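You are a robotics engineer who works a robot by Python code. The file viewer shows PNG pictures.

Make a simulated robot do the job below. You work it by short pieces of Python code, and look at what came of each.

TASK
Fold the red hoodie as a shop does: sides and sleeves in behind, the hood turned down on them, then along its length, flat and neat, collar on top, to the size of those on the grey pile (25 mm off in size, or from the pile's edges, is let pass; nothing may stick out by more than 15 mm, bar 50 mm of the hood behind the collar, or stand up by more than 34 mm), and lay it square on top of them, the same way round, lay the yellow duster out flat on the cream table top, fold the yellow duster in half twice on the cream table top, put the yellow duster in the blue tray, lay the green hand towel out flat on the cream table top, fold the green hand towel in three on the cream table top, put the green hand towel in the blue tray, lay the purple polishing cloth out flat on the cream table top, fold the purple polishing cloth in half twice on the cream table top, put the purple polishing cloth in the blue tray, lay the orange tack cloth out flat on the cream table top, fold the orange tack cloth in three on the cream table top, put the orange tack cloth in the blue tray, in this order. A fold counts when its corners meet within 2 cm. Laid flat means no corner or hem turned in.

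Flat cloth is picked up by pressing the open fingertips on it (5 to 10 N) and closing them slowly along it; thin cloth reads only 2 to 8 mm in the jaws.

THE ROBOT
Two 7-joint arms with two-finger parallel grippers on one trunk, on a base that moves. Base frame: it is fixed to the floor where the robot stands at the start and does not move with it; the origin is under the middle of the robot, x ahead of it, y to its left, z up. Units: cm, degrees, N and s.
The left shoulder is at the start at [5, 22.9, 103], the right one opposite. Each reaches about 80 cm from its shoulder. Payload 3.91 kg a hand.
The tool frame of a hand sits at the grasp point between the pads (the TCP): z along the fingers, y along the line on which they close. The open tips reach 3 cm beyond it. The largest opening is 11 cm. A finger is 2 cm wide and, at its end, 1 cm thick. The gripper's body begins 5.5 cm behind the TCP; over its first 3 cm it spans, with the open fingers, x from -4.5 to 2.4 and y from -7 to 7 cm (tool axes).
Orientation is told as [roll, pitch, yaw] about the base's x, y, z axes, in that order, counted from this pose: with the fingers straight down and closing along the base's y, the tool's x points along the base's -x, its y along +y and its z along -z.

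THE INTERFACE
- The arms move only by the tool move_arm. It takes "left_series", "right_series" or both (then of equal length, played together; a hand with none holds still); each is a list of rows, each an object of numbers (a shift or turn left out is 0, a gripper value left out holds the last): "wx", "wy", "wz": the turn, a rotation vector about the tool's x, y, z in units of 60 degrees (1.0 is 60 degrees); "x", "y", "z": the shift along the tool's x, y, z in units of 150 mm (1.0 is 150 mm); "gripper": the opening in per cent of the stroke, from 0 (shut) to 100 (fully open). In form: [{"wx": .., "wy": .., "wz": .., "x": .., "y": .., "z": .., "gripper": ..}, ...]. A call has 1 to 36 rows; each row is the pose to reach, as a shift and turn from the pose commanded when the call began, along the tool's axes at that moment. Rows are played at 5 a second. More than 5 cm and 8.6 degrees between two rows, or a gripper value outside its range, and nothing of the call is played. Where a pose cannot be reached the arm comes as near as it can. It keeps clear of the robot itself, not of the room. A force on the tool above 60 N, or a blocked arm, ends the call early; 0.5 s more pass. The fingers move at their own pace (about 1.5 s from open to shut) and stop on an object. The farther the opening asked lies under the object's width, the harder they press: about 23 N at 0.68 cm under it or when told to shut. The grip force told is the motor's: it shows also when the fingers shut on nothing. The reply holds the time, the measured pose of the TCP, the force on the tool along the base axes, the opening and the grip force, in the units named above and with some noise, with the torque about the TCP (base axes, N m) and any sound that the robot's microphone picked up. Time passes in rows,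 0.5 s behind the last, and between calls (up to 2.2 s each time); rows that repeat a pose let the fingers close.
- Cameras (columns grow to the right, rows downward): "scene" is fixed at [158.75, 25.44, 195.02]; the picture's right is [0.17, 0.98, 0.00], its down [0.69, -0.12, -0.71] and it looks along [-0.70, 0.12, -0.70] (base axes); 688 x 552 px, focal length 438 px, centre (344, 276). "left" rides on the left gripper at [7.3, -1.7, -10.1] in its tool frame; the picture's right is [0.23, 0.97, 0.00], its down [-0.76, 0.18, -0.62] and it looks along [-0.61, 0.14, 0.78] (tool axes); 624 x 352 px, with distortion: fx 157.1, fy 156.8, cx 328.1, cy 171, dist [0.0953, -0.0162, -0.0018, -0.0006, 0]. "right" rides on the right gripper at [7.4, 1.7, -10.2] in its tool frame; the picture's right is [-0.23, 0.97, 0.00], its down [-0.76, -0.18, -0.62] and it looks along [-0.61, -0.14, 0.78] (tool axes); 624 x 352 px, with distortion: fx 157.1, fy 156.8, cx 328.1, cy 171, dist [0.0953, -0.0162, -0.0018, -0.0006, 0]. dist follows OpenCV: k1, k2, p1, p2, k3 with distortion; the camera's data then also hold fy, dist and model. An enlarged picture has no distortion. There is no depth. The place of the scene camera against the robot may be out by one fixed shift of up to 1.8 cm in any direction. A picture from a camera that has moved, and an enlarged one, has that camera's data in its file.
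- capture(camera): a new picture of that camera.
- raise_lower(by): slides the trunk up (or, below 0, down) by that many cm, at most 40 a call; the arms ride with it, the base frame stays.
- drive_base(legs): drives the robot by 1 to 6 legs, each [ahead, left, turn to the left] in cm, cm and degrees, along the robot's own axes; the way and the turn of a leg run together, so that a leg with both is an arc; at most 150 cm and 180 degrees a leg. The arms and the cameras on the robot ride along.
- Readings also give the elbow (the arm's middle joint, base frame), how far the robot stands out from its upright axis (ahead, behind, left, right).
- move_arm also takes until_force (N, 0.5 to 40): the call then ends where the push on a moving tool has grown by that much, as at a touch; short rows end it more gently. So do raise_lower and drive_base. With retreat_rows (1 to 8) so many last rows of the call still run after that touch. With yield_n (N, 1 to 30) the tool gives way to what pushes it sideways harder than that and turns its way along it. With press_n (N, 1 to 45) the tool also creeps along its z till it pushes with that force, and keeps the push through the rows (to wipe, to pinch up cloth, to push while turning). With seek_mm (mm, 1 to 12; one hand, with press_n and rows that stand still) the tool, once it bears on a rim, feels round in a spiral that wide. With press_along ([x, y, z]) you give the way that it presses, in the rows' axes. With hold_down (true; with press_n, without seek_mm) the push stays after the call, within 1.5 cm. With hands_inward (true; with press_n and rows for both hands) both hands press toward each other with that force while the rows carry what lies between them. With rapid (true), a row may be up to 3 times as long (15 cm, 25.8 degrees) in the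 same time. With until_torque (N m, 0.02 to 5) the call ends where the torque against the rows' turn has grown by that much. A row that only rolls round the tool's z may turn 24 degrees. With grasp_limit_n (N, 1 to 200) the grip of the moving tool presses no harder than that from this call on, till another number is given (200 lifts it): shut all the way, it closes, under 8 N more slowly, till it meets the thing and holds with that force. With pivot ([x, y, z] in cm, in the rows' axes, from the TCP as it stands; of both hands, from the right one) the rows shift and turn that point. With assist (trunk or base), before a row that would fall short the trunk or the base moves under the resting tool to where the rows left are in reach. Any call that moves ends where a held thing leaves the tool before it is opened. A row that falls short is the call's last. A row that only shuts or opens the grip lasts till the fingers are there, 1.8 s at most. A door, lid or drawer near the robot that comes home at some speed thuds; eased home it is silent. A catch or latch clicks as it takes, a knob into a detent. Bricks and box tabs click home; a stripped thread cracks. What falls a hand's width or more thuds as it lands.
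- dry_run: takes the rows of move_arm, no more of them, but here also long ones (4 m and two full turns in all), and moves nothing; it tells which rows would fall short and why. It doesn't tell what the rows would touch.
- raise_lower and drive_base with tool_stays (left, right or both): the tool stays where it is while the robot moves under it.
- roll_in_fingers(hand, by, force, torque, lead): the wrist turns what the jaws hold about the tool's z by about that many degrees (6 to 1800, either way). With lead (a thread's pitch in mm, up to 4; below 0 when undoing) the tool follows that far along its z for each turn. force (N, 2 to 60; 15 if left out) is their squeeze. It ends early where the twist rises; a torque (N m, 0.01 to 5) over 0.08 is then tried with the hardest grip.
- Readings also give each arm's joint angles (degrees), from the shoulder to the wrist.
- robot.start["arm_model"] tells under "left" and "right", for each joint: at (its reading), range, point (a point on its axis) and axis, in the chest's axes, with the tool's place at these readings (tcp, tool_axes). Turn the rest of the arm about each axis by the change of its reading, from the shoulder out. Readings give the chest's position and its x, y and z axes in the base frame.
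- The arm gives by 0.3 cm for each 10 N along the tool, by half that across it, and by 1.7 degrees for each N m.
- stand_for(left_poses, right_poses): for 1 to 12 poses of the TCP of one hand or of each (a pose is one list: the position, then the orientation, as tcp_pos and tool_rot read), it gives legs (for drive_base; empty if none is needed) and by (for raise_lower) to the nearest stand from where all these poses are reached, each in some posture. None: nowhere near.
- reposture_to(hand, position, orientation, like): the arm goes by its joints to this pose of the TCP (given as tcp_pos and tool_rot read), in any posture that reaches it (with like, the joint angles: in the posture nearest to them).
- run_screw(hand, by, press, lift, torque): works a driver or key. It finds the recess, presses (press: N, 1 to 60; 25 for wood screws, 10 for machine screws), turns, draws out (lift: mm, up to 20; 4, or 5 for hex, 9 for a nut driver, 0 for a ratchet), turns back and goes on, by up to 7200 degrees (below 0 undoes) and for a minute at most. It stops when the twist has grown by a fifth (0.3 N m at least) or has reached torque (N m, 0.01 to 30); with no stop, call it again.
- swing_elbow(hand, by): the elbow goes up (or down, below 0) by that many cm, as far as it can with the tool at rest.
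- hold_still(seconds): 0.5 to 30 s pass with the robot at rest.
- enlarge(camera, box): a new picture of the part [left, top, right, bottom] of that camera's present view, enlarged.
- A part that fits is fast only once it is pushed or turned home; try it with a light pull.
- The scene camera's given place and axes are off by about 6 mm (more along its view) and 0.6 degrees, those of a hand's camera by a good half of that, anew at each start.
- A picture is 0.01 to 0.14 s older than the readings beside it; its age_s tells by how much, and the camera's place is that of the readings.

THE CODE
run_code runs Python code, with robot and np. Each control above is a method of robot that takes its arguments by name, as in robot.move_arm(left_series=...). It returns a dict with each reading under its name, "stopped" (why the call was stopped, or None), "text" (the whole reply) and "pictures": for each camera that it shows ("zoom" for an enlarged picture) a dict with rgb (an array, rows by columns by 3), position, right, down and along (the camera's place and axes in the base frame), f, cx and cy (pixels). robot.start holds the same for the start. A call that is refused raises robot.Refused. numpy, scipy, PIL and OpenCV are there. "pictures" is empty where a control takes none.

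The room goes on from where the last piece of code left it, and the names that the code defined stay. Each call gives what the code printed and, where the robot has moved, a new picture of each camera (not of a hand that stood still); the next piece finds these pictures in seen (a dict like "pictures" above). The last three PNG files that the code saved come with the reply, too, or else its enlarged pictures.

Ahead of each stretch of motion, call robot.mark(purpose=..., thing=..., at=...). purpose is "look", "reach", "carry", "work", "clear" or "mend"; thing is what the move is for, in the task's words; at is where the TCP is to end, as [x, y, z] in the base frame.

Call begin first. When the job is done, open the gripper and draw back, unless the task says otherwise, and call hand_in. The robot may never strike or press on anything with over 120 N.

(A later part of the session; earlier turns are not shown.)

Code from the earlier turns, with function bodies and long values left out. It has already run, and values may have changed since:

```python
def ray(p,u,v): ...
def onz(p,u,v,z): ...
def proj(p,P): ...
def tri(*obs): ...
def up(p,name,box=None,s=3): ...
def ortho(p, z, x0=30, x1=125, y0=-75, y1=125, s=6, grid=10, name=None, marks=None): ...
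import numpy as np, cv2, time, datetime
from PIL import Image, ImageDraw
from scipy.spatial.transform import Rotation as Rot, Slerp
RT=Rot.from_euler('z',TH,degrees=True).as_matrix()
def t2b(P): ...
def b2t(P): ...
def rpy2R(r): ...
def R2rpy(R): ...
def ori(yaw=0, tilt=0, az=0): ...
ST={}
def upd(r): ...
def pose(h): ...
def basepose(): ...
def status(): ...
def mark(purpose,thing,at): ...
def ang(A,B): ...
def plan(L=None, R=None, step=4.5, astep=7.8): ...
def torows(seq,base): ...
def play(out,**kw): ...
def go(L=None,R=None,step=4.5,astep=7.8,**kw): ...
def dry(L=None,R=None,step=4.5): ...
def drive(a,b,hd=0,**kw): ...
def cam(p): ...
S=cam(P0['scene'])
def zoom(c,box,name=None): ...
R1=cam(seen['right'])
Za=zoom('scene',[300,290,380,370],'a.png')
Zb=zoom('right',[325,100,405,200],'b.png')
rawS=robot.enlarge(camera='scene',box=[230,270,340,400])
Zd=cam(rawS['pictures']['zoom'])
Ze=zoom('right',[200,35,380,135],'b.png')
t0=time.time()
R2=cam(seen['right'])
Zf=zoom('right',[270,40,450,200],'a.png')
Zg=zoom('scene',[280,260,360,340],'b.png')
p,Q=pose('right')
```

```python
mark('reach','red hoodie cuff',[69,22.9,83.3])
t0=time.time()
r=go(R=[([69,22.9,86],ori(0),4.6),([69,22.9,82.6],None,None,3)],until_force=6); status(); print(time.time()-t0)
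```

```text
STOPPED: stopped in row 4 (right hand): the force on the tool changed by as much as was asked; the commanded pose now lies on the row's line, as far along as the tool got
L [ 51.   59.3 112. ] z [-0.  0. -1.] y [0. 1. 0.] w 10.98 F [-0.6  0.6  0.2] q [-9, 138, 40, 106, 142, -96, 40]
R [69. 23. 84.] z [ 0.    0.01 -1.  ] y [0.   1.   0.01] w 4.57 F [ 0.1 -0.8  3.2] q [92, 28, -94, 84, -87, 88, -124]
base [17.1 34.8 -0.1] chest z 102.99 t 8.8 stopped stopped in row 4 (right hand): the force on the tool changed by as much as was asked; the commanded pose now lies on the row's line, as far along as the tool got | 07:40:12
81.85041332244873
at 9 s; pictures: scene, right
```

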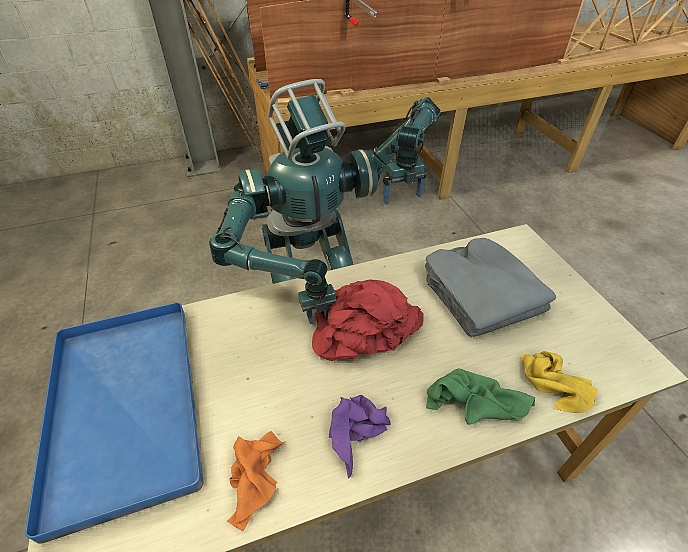

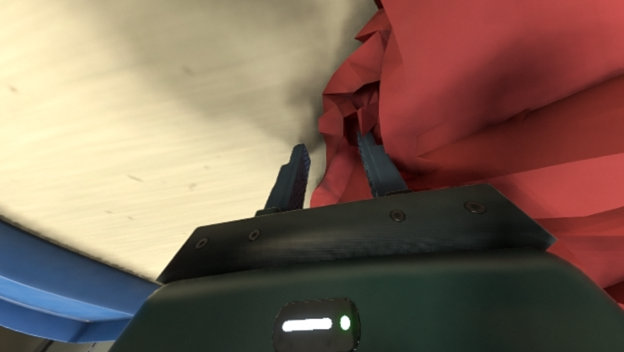

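```python
t0=time.time()
def pinch(hands,w0,press=6,n=4,wend=0):
    ws=list(np.linspace(w0,wend,n+1)[1:])+[wend]
    a={h+'_series':[dict(gripper=float(w/11*100)) for w in ws] for h in hands}
    if press: a['press_n']=press
    return upd(robot.move_arm(**a))
r=pinch(['right'],4.6); status(); print(ST['right_finger_force'],time.time()-t0)
```

```text
L [ 50.9  59.3 112. ] z [ 0.  0. -1.] y [0. 1. 0.] w 10.98 F [-0.  -0.1  0. ] q [-9, 138, 40, 106, 142, -96, 40]
R [69.1 23.2 83.7] z [-0.  0. -1.] y [0. 1. 0.] w 0.43 F [-0.5  0.8  5.8] q [92, 27, -94, 84, -88, 88, -124]
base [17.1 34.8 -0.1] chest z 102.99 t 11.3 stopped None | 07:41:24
22.9 55.8560745716095
at 11 s; pictures: scene, right
```

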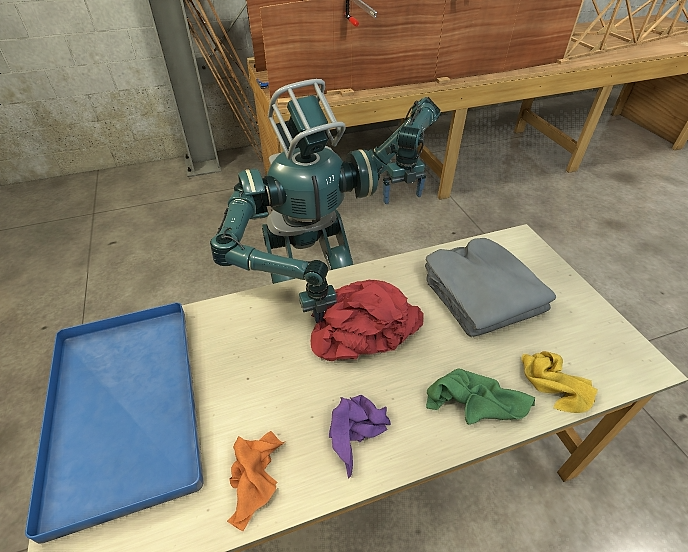

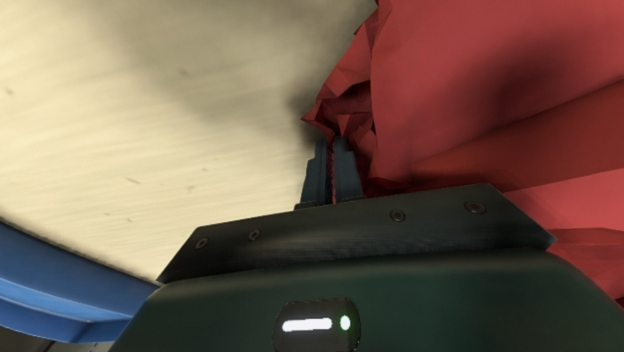

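```python
t0=time.time()
mark('work','red hoodie',[62,12,176])
r=upd(robot.raise_lower(by=24)); status(); print(time.time()-t0)
dry(R=[([68,12,135],ori(0,40,0),None),([62,12,176],ori(0,95,0),None)])
```

```text
L [ 51.1  59.3 135.9] z [-0.  0. -1.] y [0. 1. 0.] w 10.98 F [-0.  -0.2  0.2] q [-9, 138, 40, 105, 142, -96, 40]
R [ 69.3  23.2 107.4] z [-0. -0. -1.] y [ 0.  1. -0.] w 0.43 F [ 0.8  0.3 -0.7] q [92, 27, -94, 83, -88, 87, -124]
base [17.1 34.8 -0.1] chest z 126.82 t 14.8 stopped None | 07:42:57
78.99963164329529
dry 17 rows: every row is in reach
at 15 s; pictures: scene, right, left
```

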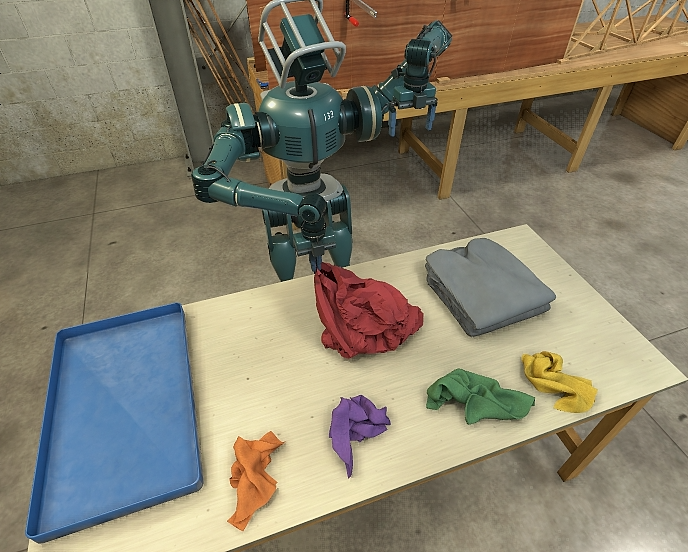

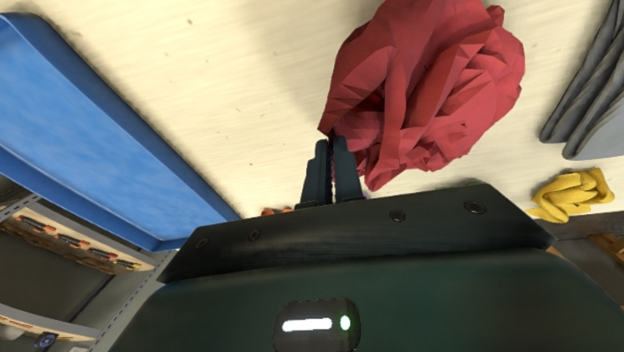

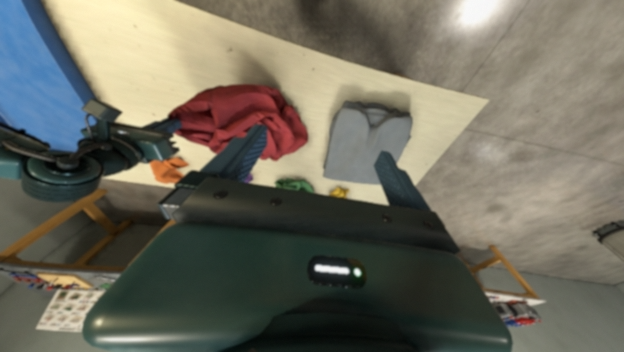

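```python
Za=zoom('scene',[290,245,440,370],'a.png'); ZP=zoom('left',[305,90,435,195],'b.png'); Zc=zoom('right',[280,0,560,200],'c.png')
```

```text
at 15 s; pictures: a.png, b.png, c.png
```

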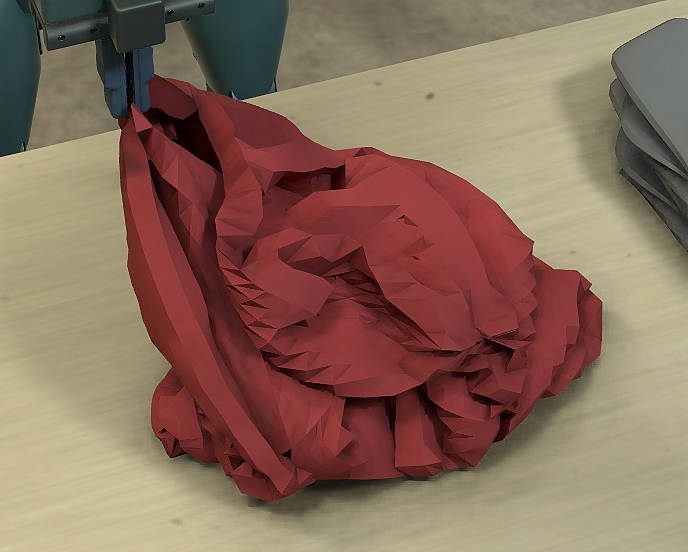

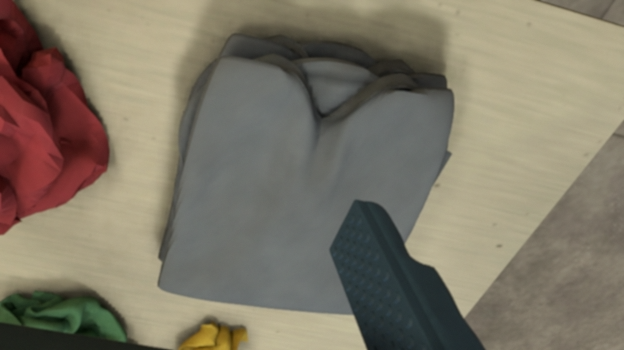

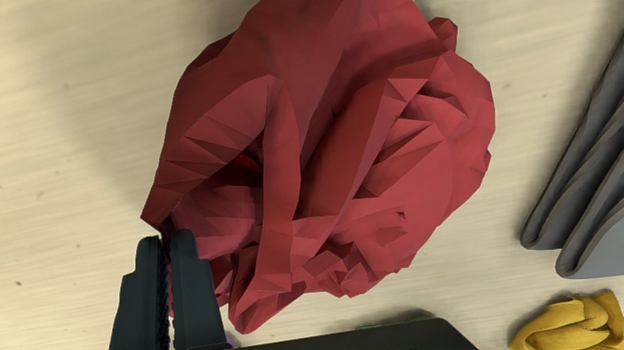

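```python
t0=time.time()
mark('work','red hoodie',[63,20,176])
r=go(R=[([69,22,135],ori(0,40,0),None),([63,20,176],ori(0,95,0),None)],step=4.9); status(); print(time.time()-t0)
Za=zoom('scene',[230,0,470,380],'a.png')
```

```text
L [ 51.   59.3 135.9] z [-0.  0. -1.] y [0. 1. 0.] w 10.98 F [ 0.6  0.5 -0.1] q [-9, 138, 40, 106, 142, -96, 40]
R [ 62.7  19.9 176. ] z [ 1.   -0.    0.08] y [ 0.  1. -0.] w 0.42 F [ 0.2  0.5 -4.5] q [147, 24, -74, 68, -122, 77, -136]
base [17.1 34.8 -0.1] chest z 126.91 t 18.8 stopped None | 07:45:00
89.24586582183838
at 19 s; pictures: scene, right, a.png
```

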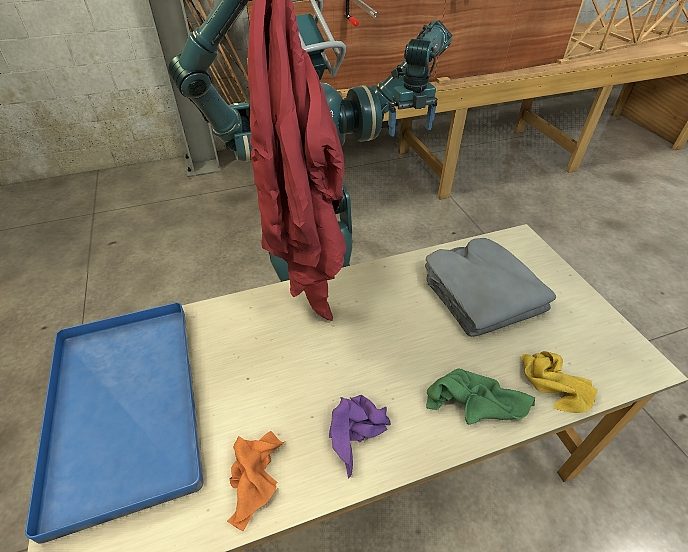

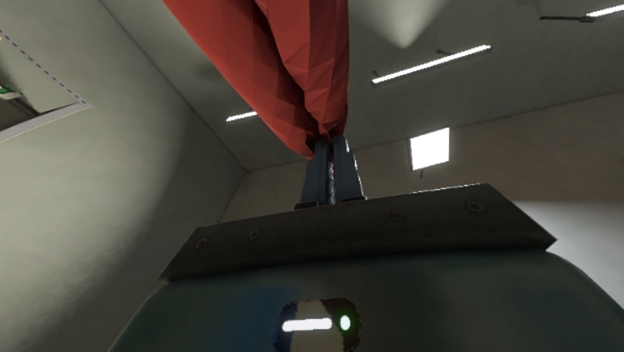

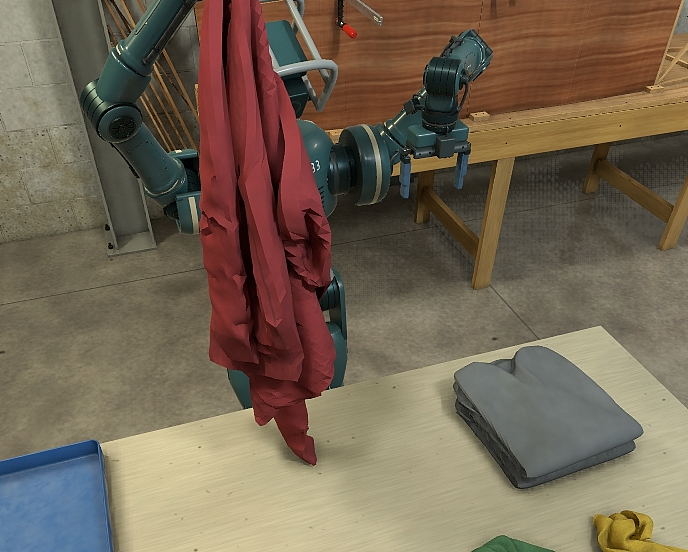

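```python
def enh(rgb,g=0.75):
    x=(rgb.astype(float)/255)**g
    return (np.clip(x,0,1)*255).astype(np.uint8)
def redenh(rgb):
    r=rgb[...,0].astype(float); m=(r>1.5*rgb[...,1])&(r>1.4*rgb[...,2])&(r>15)
    cl=cv2.createCLAHE(clipLimit=3,tileGridSize=(4,4)).apply(rgb[...,0].copy())
    out=rgb.copy(); out[m]=np.stack([cl,cl*0.8,cl*0.75],-1).astype(np.uint8)[m]; return out
def mosaic(zs,name,f=None,vertical=False):
    ims=[(f(z['rgb']) if f else z['rgb']) for z in zs]
    if vertical:
        W=max(i.shape[1] for i in ims); im=np.vstack([np.pad(i,((0,4),(0,W-i.shape[1]),(0,0))) for i in ims])
    else:
        H=max(i.shape[0] for i in ims); im=np.hstack([np.pad(i,((0,H-i.shape[0]),(0,4),(0,0))) for i in ims])
    Image.fromarray(im).save(name)
Z1=zoom('scene',[225,0,375,120]);Z2=zoom('scene',[225,110,375,230]);Z3=zoom('scene',[225,210,375,330])
mosaic([Z1,Z2,Z3],'a.png',redenh,True)
c=robot.capture(camera='left'); L2=cam(c['pictures']['left']); up(L2,'b.png',s=2)
```

```text
at 25 s; pictures: a.png, b.png
```

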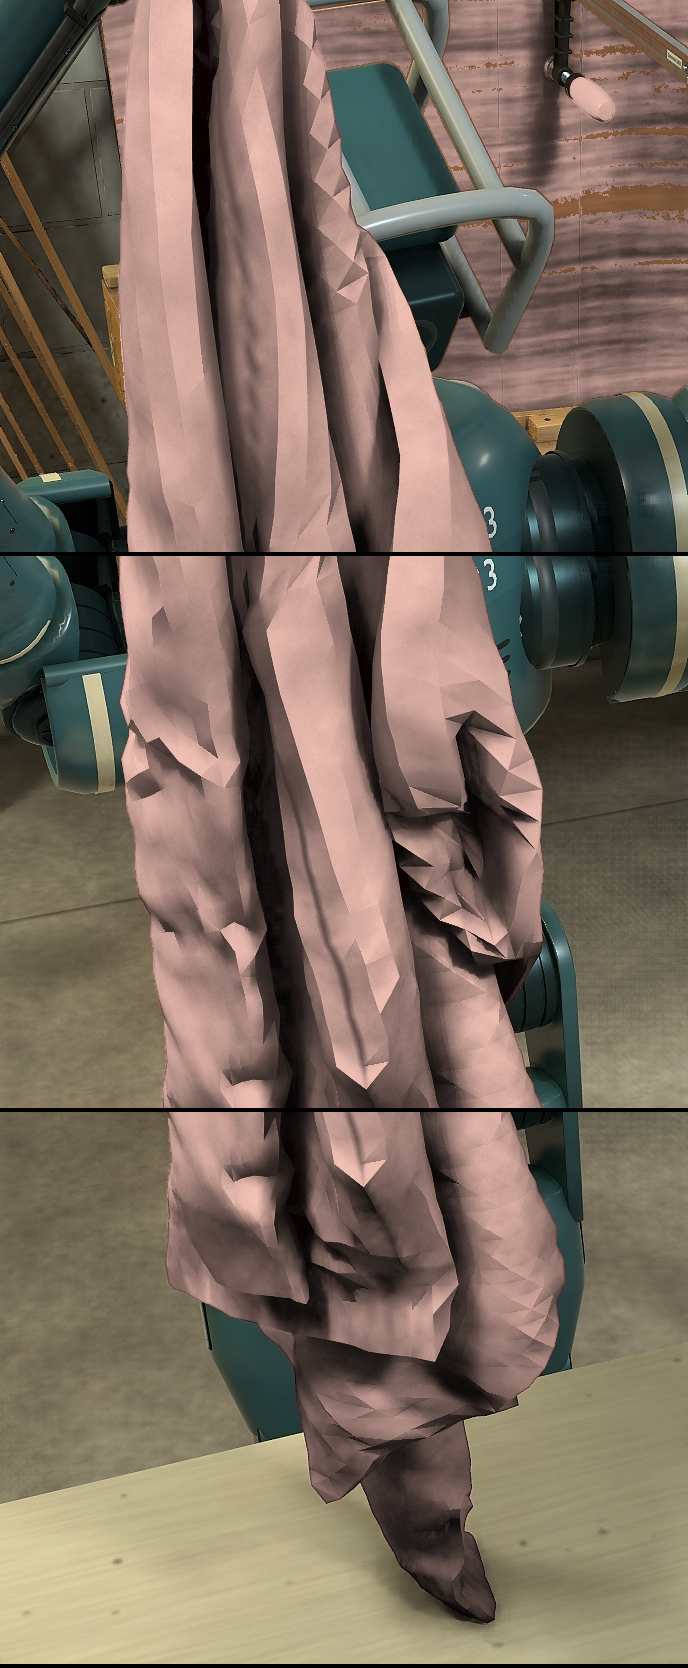

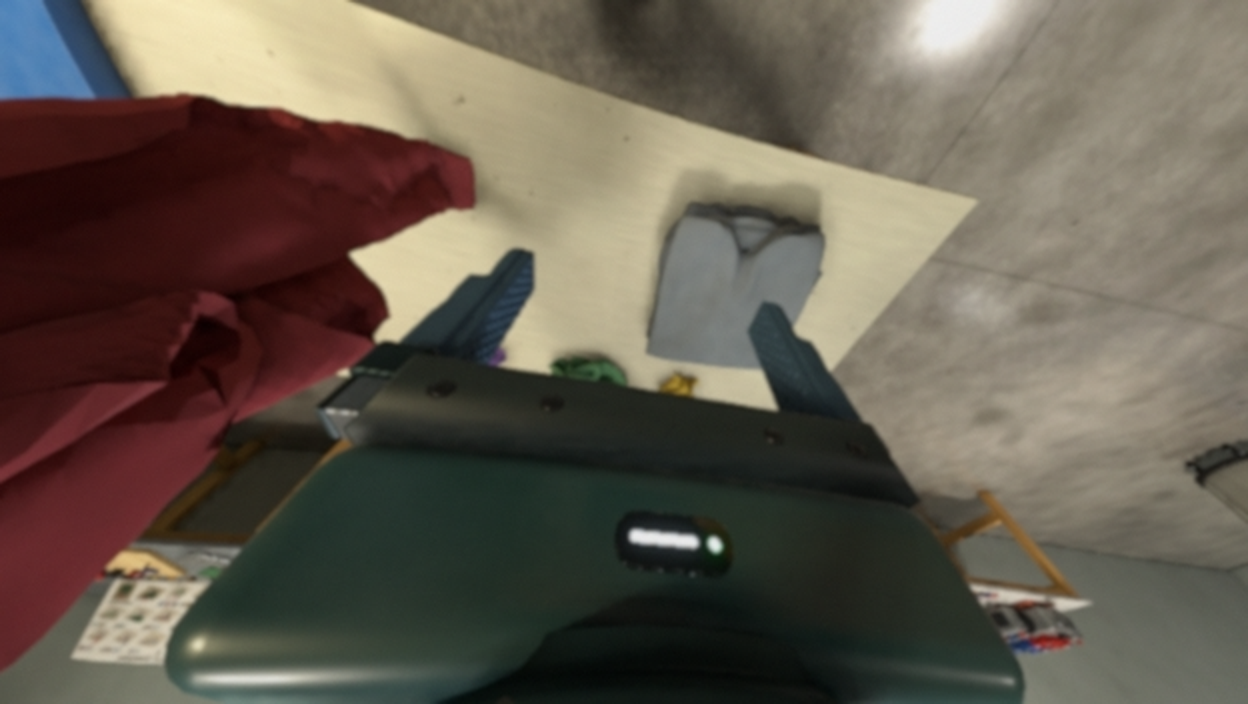

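```python
def onplane(p,u,v,ax,val):
    o,d=ray(p,u,v); return o+d*(val-o[ax])/d[ax]
def upright(ps,ax,val,h0,h1,z0,z1,s=10,flip=False,name=None,f=None,grid=10):
    hs=h0+(np.arange(int((h1-h0)*s))+.5)/s
    if flip: hs=hs[::-1]
    zs=z1-(np.arange(int((z1-z0)*s))+.5)/s
    H,Z=np.meshgrid(hs,zs); V=np.full_like(H,val)
    P=np.stack([V,H,Z] if ax==0 else [H,V,Z],-1)
    out=np.zeros(H.shape+(3,),np.uint8)
    for p in ps:
        uv=proj(p,P).astype(np.float32); hh,ww=p['rgb'].shape[:2]
        m=(uv[...,0]>0)&(uv[...,0]<ww-1)&(uv[...,1]>0)&(uv[...,1]<hh-1)
        im=cv2.remap(p['rgb'],uv[...,0],uv[...,1],cv2.INTER_CUBIC); out[m]=im[m]
    if f: out=f(out)
    I=Image.fromarray(out);d=ImageDraw.Draw(I,'RGBA')
    for z in range(int(np.ceil(z0/grid)*grid),int(z1)+1,grid):
        d.line([(0,(z1-z)*s),(12,(z1-z)*s)],fill=(0,255,255,255));d.text((14,(z1-z)*s-5),str(z),fill=(0,255,255))
    for h in range(int(np.ceil(h0/grid)*grid),int(h1)+1,grid):
        u=((h1-h) if flip else (h-h0))*s; d.line([(u,0),(u,12)],fill=(0,255,255,255));d.text((u+2,12),str(h),fill=(0,255,255))
    if name: I.save(name)
    return np.array(I)
ZL3=zoom('left',[0,20,260,260])
a=upright([Z1,Z2,Z3],0,68,-2,42,75,172,s=11,f=lambda x:enh(x,.7))
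b=upright([L2,ZL3],1,24,40,90,75,172,s=11,flip=True,f=lambda x:enh(x,.55))
Image.fromarray(np.hstack([a,b])).save('a.png'); status()
```

```text
L [ 51.   59.3 135.9] z [-0.  0. -1.] y [0. 1. 0.] w 10.98 F [ 0.6  0.5 -0.1] q [-9, 138, 40, 106, 142, -96, 40]
R [ 62.7  19.9 176. ] z [ 1.   -0.    0.08] y [ 0.  1. -0.] w 0.42 F [ 0.2  0.5 -4.5] q [147, 24, -74, 68, -122, 77, -136]
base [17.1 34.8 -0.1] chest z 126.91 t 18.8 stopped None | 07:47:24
at 25 s; pictures: a.png
```

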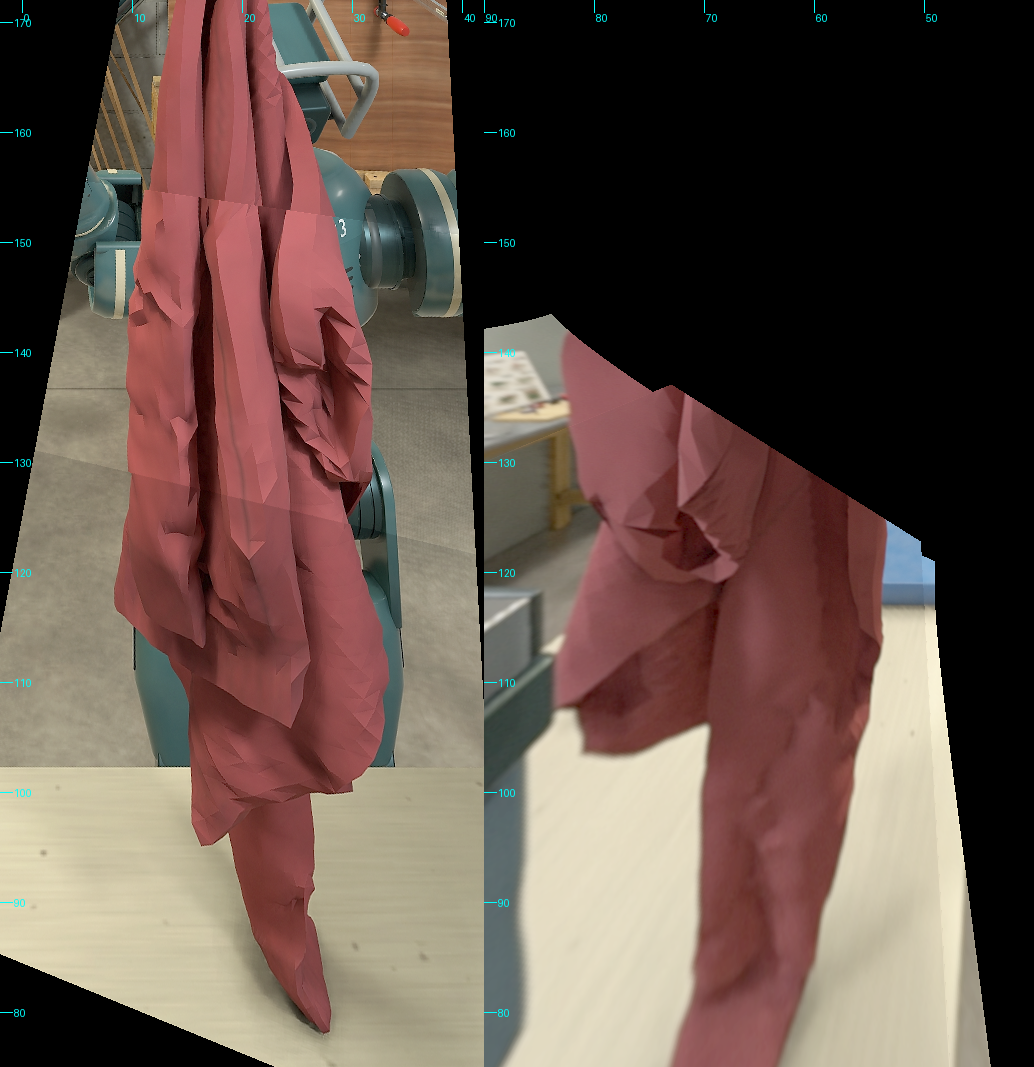

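```python
Za=zoom('scene',[275,250,365,330]);Zb=zoom('left',[130,45,260,135]);Zc=zoom('left',[30,110,210,230])
Image.fromarray(enh(Za['rgb'],.65)).save('a.png'); mosaic([Zb,Zc],'b.png',lambda x:enh(x,.5),True)
Zd=zoom('scene',[245,130,355,270]); Image.fromarray(enh(Zd['rgb'],.8)).save('c.png')
```

```text
at 25 s; pictures: a.png, b.png, c.png
```

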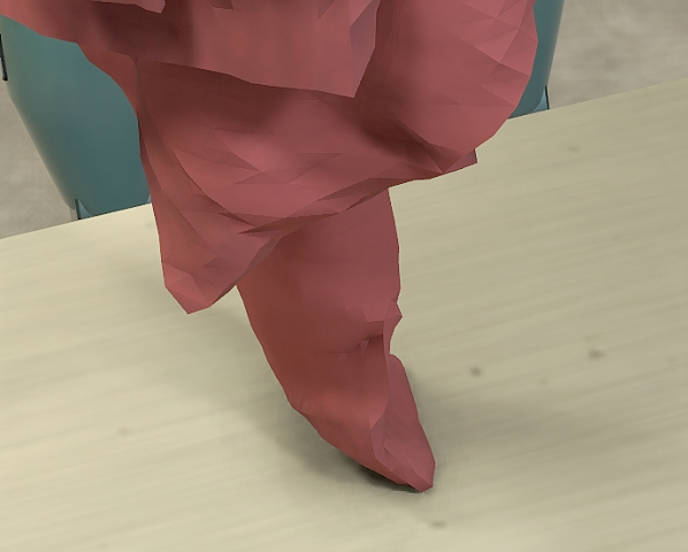

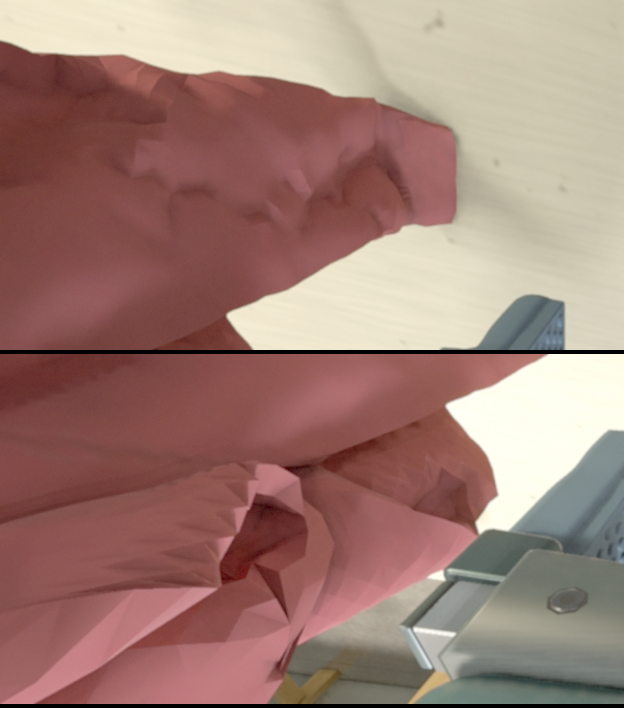

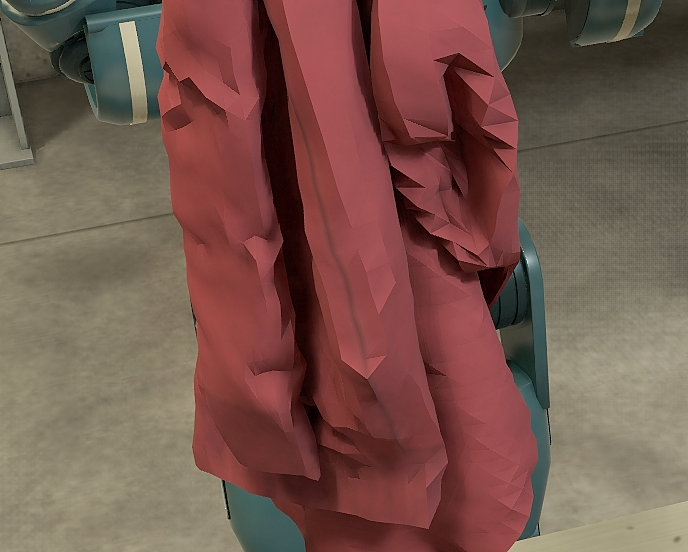

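```python
for a,b in [((430,488),(455,220)),((392,355),(455,130)),((290,403),(385,235)),((398,316),(375,100)),((476,372),(497,162)),((597,354),(563,189))]:
    print(tri((Za,*a),(Zb,*b)))
for yaw in(90,-90):
    dry(L=[([62,42,100],ori(yaw,55,-90),None),([63,25,86],ori(yaw,55,-90),None)])
dry(L=[([55,38,100],ori(-30,50,-30),None),([63,25,86],ori(-30,50,-30),None)])
```

```text
(array([70.12558725, 27.60846267, 80.46454401]), [0.37, 0.37])
(array([61.63702684, 28.48694731, 80.85711463]), [0.53, 0.53])
(array([69.58022758, 22.69405555, 87.18989071]), [2.07, 2.07])
(array([60.8610091 , 26.60487792, 85.0384177 ]), [2.09, 2.09])
(array([63.71466119, 32.08640368, 80.56638394]), [0.33, 0.33])
(array([64.69768446, 38.19817869, 80.80158138]), [0.27, 0.27])
dry 19 rows: left hand would fall short: row 12, 13, 14, 15, 16, 17, 18, 19 (row 12: joint 1, 5 at its end (1 is at the shoulder); short by 0.8 cm and 2.0 degrees; another posture of the arm reaches the last pose; with assist the robot looks for a place from which the rows are in reach)
dry 19 rows: left hand would fall short: row 13, 14, 15, 16, 17, 18, 19 (row 13: joint 1, 5 at its end (1 is at the shoulder); short by 2.5 cm and 6.0 degrees; another posture of the arm reaches the last pose; with assist the robot looks for a place from which the rows are in reach)
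dry 15 rows: left hand would fall short: row 9, 10, 11, 12, 13, 14, 15 (row 9: joint 1, 2, 4 at its end (1 is at the shoulder); short by 3.9 cm and 5.0 degrees; another posture of the arm reaches the last pose; with assist the robot looks for a place from which the rows are in reach)
at 25 s; pictures: scene
```

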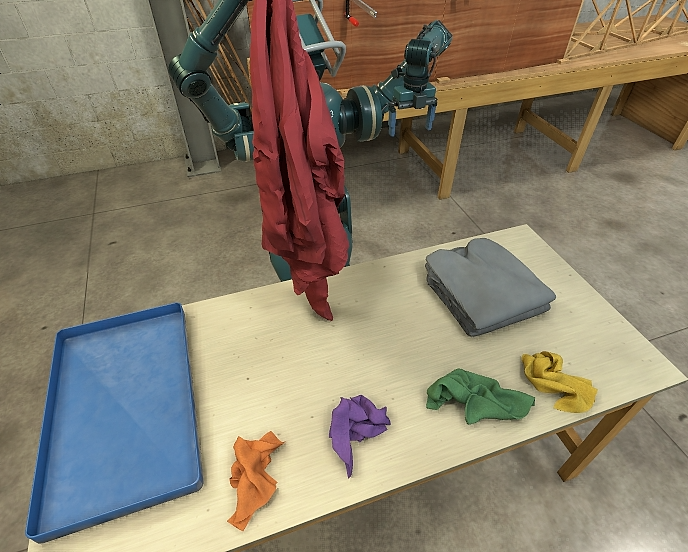

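```python
lib2=r'''
from scipy.optimize import least_squares
AM=robot.start['arm_model']
def fk(h,q,full=False):
    m=AM[h];Rm=np.eye(3);t=np.zeros(3);pts=[]
    for i in range(7):
        ax=np.array(m['axis'][i]);ax=ax/np.linalg.norm(ax);pt=np.array(m['point'][i]);pts.append(Rm@pt+t)
        a=np.radians(q[i]-m['at'][i]);K=np.array([[0,-ax[2],ax[1]],[ax[2],0,-ax[0]],[-ax[1],ax[0],0]])
        Ri=np.eye(3)+np.sin(a)*K+(1-np.cos(a))*K@K
        t=Rm@(pt-Ri@pt)+t;Rm=Rm@Ri
    p=Rm@np.array(m['tcp'])+t;Q=Rm@np.array(m['tool_axes']).T
    return (p,Q,np.array(pts)) if full else (p,Q)
def chest(base=None,cz=None):
    b=basepose() if base is None else base
    return np.array([b[0]+0.2,b[1],ST['chest position'][2] if cz is None else cz]),Rot.from_euler('z',b[2],degrees=True).as_matrix()
def ik(h,p,Q,q0=None,base=None,cz=None,w=0.004):
    c,C=chest(base,cz);pl=C.T@(np.asarray(p,float)-c);Ql=C.T@Q
    rg=np.array(AM[h]['range']);q0=np.array(ST[h+'_joint angles'] if q0 is None else q0,float)
    q0=np.clip(q0,rg[:,0]+3.1,rg[:,1]-3.1)
    def f(q):
        a,A=fk(h,q);return np.r_[a-pl,Rot.from_matrix(Ql.T@A).as_rotvec()*30,(q-q0)*w]
    s=least_squares(f,q0,bounds=(rg[:,0]+3,rg[:,1]-3),x_scale=30)
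    e=f(s.x);pts=fk(h,s.x,True)[2]@C.T+c
    return s.x,float(np.linalg.norm(e[:6])),pts
def repost(h,p,Q,like=None):
    kw={} if like is None else dict(like=[float(v) for v in like])
    return upd(robot.reposture_to(hand=h,position=[float(v) for v in t2b(p)],orientation=[float(v) for v in R2rpy(RT@Q)],**kw))
'''
open('lib2.py','w').write(lib2);exec(lib2)
c,C=chest();a,A=fk('right',ST['right_joint angles']);print(C@a+c,pose('right')[0])
for q0 in ([92,27,94,84,88,88,124],[92,27,94,84,88,-88,124],[92,27,94,84,-88,88,-56],[92,27,94,84,-88,-88,-56],[92,27,-94,84,-88,88,-124]):
    q,e,pts=ik('left',[69,46.6,107.4],ori(0),q0);print(q0,q.round(),round(e,2),pts[3].round())
```

```text
[ 62.76728581  19.92967555 175.86273546] [ 62.72926083  19.92117304 176.02      ]
[92, 27, 94, 84, 88, 88, 124] [107. -20. 144.  46.  46.  81. 169.] 10.05 [ 51.  48. 134.]
[92, 27, 94, 84, 88, -88, 124] [107. -20. 144.  46.  46.  81. 169.] 10.05 [ 51.  48. 134.]
[92, 27, 94, 84, -88, 88, -56] [ 106.  -20.  144.   44. -135.  -82.   -8.] 10.03 [ 51.  48. 134.]
[92, 27, 94, 84, -88, -88, -56] [ 106.  -20.  144.   44. -135.  -82.   -8.] 10.03 [ 51.  48. 134.]
[92, 27, -94, 84, -88, 88, -124] [  92.   28.  -94.   84.  -88.   87. -124.] 0.0 [ 51.  70. 128.]
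at 25 s; pictures: none, as the robot has not moved
```

```python
QN=np.array([92,27,-94,84,-88,88,-124.])
for yaw in(90,-90):
  for q7 in(-124,0):
    q0=QN.copy();q0[6]=q7
    q,e,pts=ik('left',[65.5,37,92],ori(yaw,55,-90),q0);print(yaw,q.round(),round(e,2),pts[3].round())
    q,e,pts=ik('left',[65.5,27.5,85],ori(yaw,55,-90),q);print('   ',q.round(),round(e,2),pts[3].round())
    q,e,pts=ik('left',[65.5,80,150],ori(yaw,70,-60),q);print('   ',q.round(),round(e,2),pts[3].round())
```

```text
90 [ 58.  33. -85.  79. -58.  40. -75.] 0.0 [ 46.  73. 113.]
    [ 52.  14. -86.  59. -59.  37. -81.] 0.0 [ 47.  63. 108.]
    [120.  58. -63.  38. -52. 103. -78.] 0.01 [ 38.  83. 137.]
90 [ 48.  31. -70.  79. -73.  48. -70.] 0.01 [ 43.  72. 109.]
    [ 45.  12. -72.  59. -75.  43. -77.] 0.0 [ 45.  62. 106.]
    [114.  55. -48.  38. -62. 107. -76.] 0.01 [ 39.  82. 136.]
-90 [  91.   19. -143.   79. -148.  -32. -133.] 0.01 [ 52.  66. 126.]
    [  77.    3. -140.   59. -146.  -30. -131.] 0.0 [ 52.  58. 118.]
    [ 131.   42. -144.    5. -161. -112.  -96.] 3.29 [ 42.  77. 141.]
-90 [  68.   32. -101.   79.  -41.   34.   96.] 0.01 [ 48.  73. 116.]
    [  59.   13. -100.   59.  -40.   31.   91.] 0.0 [ 49.  63. 111.]
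    [127.  59. -81.  38. -40. 100.  99.] 0.01 [ 36.  83. 138.]
at 25 s; pictures: none, as the robot has not moved
```

```python
t0=time.time()
mark('reach','red hoodie cuff',[65.8,26.5,84])
r=repost('left',[65.8,39,93],ori(90,55,-90),[58,33,-85,79,-58,40,-75]); status(); print(time.time()-t0)
```

```text
L [65.8 39.1 92.9] z [-0.   -0.82 -0.57] y [-1.  0.  0.] w 10.98 F [ 0.2 -0.2 -0.3] q [58, 36, -83, 80, -58, 43, -76]
R [ 62.9  19.9 175.9] z [ 1.   -0.01  0.08] y [0.01 1.   0.  ] w 0.42 F [-0.2  0.  -5.1] q [147, 24, -74, 68, -122, 77, -136]
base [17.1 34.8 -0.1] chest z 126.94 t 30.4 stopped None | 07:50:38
93.63043785095215
at 31 s; pictures: scene, left
```

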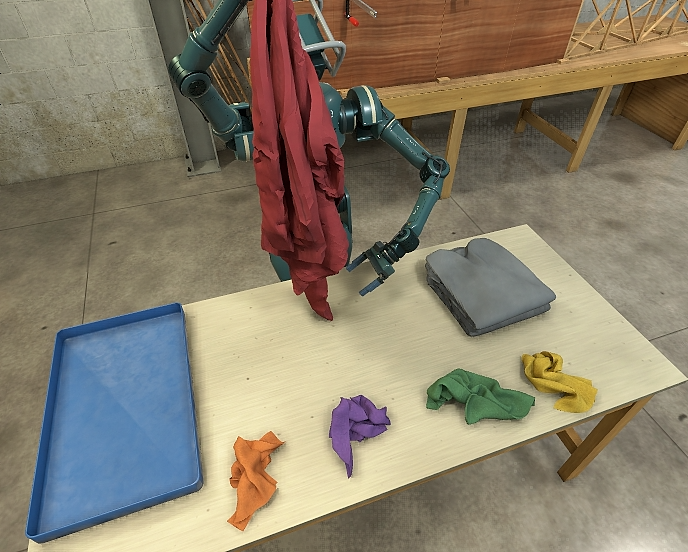

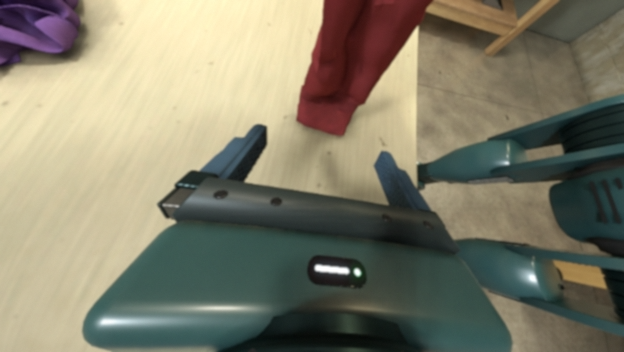

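```python
L3=cam(seen['left']); 
for a,b in [((430,488),(297,120)),((392,355),(343,135)),((290,403),(301,90)),((398,316),(364,103))]:
    print(tri((Za,*a),(L3,*b)))
print(tri((Zb,385,235),(L3,301,92)),tri((Zb,375,100),(L3,364,103)))
```

```text
(array([70.2965842 , 27.3786699 , 80.72009122]), [0.22, 0.22])
(array([61.93928409, 28.23405293, 81.01615842]), [0.48, 0.48])
(array([68.73607788, 22.7804349 , 84.87250902]), [2.48, 2.48])
(array([62.32881922, 27.45455781, 86.6462996 ]), [1.3, 1.3])
(array([70.88118435, 23.94884464, 84.20424923]), [0.98, 0.98]) (array([60.16212059, 24.06633252, 84.10438253]), [0.06, 0.06])
at 31 s; pictures: none, as the robot has not moved
```

```python
t0=time.time()
r=go(L=[([65.6,26.0,83.7],None,11,5),(None,None,0,1)]); status(); print(ST['left_finger_force'],time.time()-t0)
```

```text
L [65.8 25.9 83.8] z [ 0.   -0.82 -0.57] y [-1. -0. -0.] w 0.59 F [0.  0.1 1. ] q [50, 9, -83, 53, -60, 38, -84]
R [ 62.9  19.9 175.9] z [ 1.   -0.01  0.08] y [0.01 1.   0.  ] w 0.42 F [-0.8 -0.6 -5.7] q [147, 24, -74, 68, -122, 77, -136]
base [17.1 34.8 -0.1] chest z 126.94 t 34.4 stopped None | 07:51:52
13.5 50.77394962310791
at 35 s; pictures: scene, left
```

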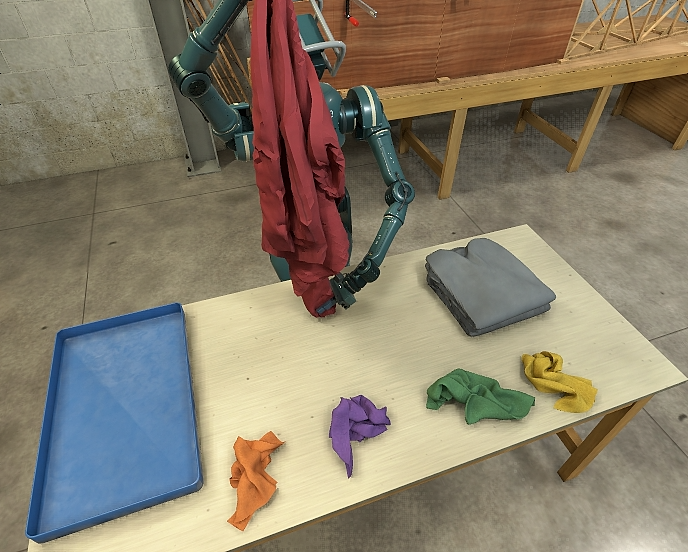

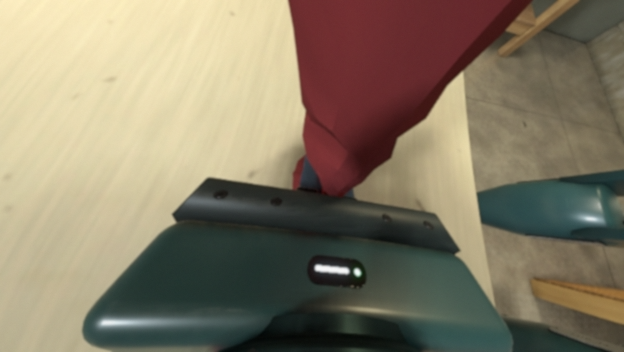

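```python
t0=time.time()
Lw=[([64,45,110],ori(90,60,-80),0),([58,83,158],ori(90,80,-60),0)]
Rw=[([62,10,170],ori(0,90,0),None),([58,-8,158],ori(0,80,15),None)]
r=dry(L=Lw,R=Rw)
if 'every row' in r['text']:
    mark('work','red hoodie',[58,83,158])
    r=go(L=Lw,R=Rw,step=4.9); status(); print(time.time()-t0)
```

```text
dry 22 rows: every row is in reach
L [ 58.2  82.7 158.2] z [ 0.49 -0.85 -0.18] y [-0.79 -0.36 -0.49] w 0.52 F [-0.  -4.5 -1.9] q [129, 56, -48, 31, -60, 111, -70]
R [ 58.2  -8.  158.1] z [ 0.95  0.27 -0.17] y [-0.22  0.94  0.25] w 0.42 F [-0.1  5.1 -3.4] q [129, 76, -62, 90, -84, 76, -158]
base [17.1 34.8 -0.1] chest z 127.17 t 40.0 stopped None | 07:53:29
78.44760990142822
at 40 s; pictures: scene, right, left
```

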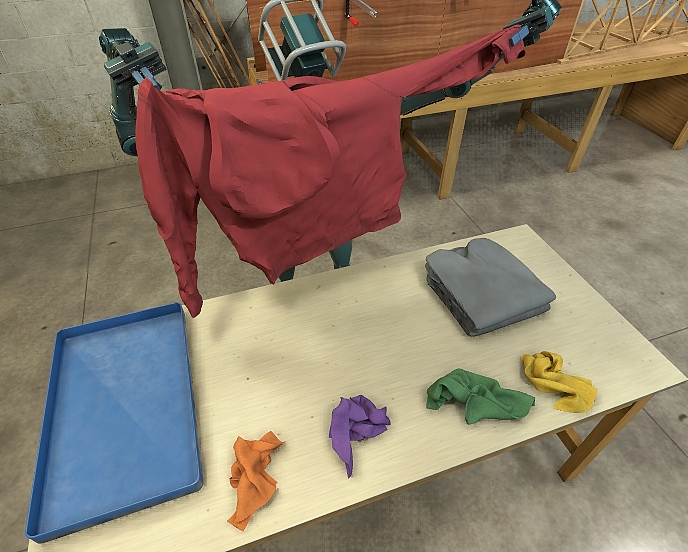

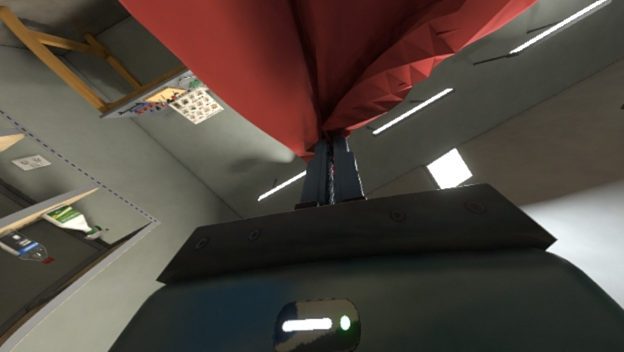

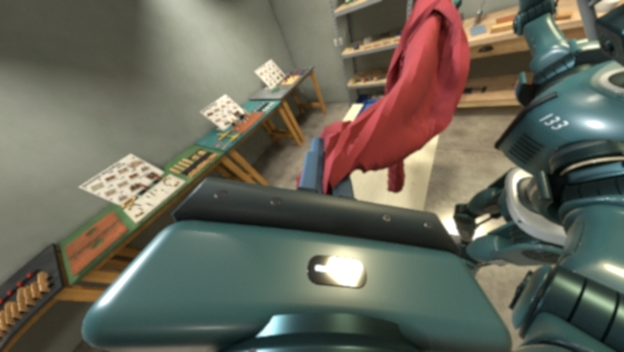

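```python
Za=zoom('scene',[120,50,420,320]); Zb=zoom('scene',[180,65,370,225]); Zc=zoom('scene',[340,10,560,180])
upright([Za,Zc],0,59,-20,90,85,168,s=11,name='a.png',f=lambda x:enh(x,.8))
Image.fromarray(enh(Zb['rgb'],.8)).save('b.png')
Zd=zoom('left',[300,0,500,200]);Image.fromarray(enh(Zd['rgb'],.8)).save('c.png')
```

```text
at 46 s; pictures: a.png, b.png, c.png
```

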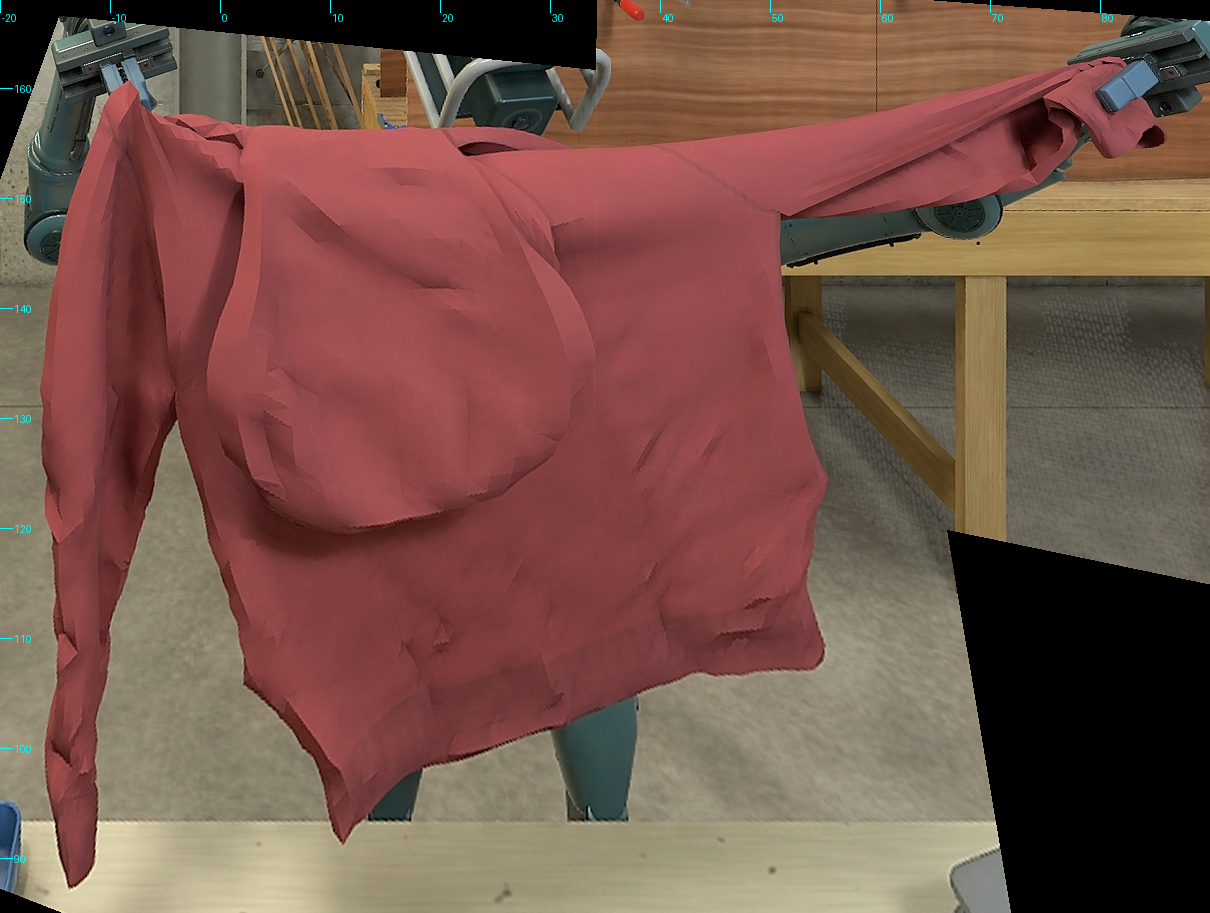

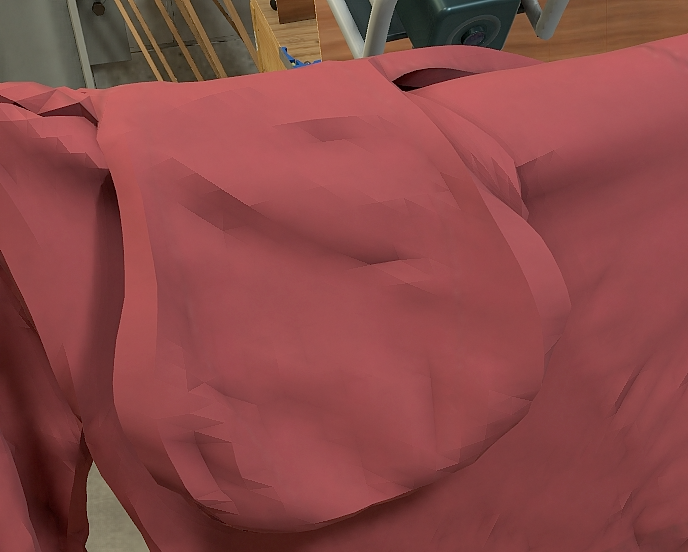

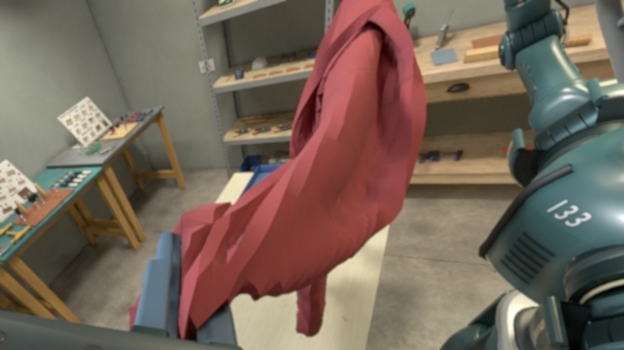

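```python
def chk(h,wps,base=None,cz=None,q0=None):
    q=ST[h+'_joint angles'] if q0 is None else q0
    for w in wps:
        q,e,pts=ik(h,w[0],w[1],q,base,cz); print(h[0],np.round(w[0]),q.round().astype(int),'err',round(e,1),'elbow',pts[3].round())
    return q
Lw1=[([44,84,150],ori(90,75,-60),None)]; Rw1=[([44,-5,152],ori(0,70,15),None)]
q1=chk('left',Lw1);q2=chk('right',Rw1)
Lw2=[([45,84,108],ori(90,60,-60),None),([60,83,99],ori(90,50,-50),None),([74,80,96],ori(70,50,-40),None)]
Rw2=[([45,-4,110],ori(0,45,10),None),([60,-4,97],ori(0,35,10),None),([76,-4,87],ori(0,25,10),None)]
chk('left',Lw2,cz=108,q0=q1);chk('right',Rw2,cz=108,q0=q2); dry(L=Lw1,R=Rw1)
```

```text
l [ 44  84 150] [122  89 -55  71 -36 108 -60] err 0.0 elbow [ 24.  89. 129.]
r [ 44  -5 152] [ 137   88  -55  110  -73   97 -145] err 0.0 elbow [ 23. -19. 130.]
l [ 45  84 108] [117 114 -86  95 -40  97 -91] err 0.0 elbow [ 13.  87. 103.]
l [60 83 99] [ 107   96  -99   89  -49   71 -101] err 0.0 elbow [ 21.  89. 107.]
l [74 80 96] [  97   74  -99   73  -49   53 -125] err 0.0 elbow [ 33.  87. 109.]
r [ 45  -4 110] [ 128  113  -74  138  -75   91 -151] err 0.0 elbow [ 14. -17. 102.]
r [60 -4 97] [ 107   93  -97  123  -98   66 -148] err 0.0 elbow [ 23. -19. 108.]
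r [76 -4 87] [  92   60 -100   81  -93   57 -158] err 0.0 elbow [ 40. -14. 108.]
dry 4 rows: every row is in reach
at 49 s; pictures: scene
```

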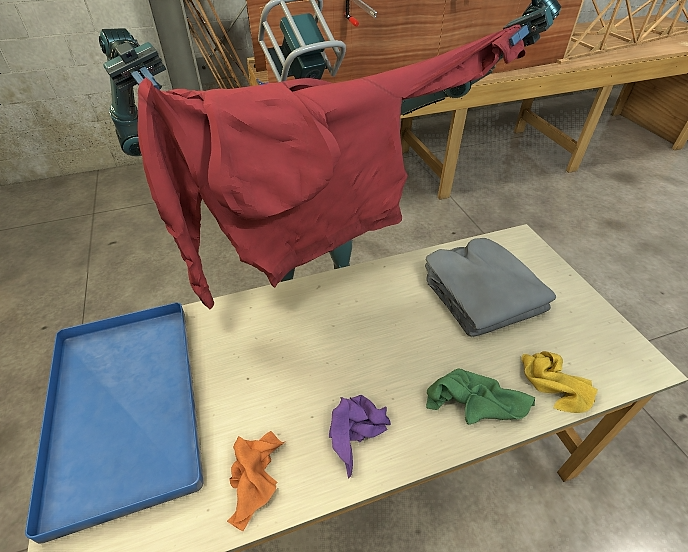

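```python
t0=time.time()
mark('work','red hoodie',[76,-4,87])
r=go(L=[([43,84,152],ori(90,75,-60),None)],R=[([43,-4,154],ori(0,70,15),None)],step=4)
r=upd(robot.raise_lower(by=-19))
r=go(L=Lw2,R=Rw2,step=4.5); status(); print(time.time()-t0)
```

```text
L [73.6 79.5 95.7] z [ 0.58 -0.5  -0.64] y [-0.68  0.13 -0.72] w 0.52 F [-0.8 -1.3 -0.5] q [90, 75, -90, 75, -52, 54, -123]
R [75.8 -3.9 86.8] z [ 0.41  0.07 -0.91] y [-0.01  1.    0.07] w 0.42 F [-2.6  1.7  0.9] q [98, 59, -110, 81, -89, 54, -158]
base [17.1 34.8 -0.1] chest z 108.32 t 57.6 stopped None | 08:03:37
181.01737904548645
at 58 s; pictures: scene, right, left
```

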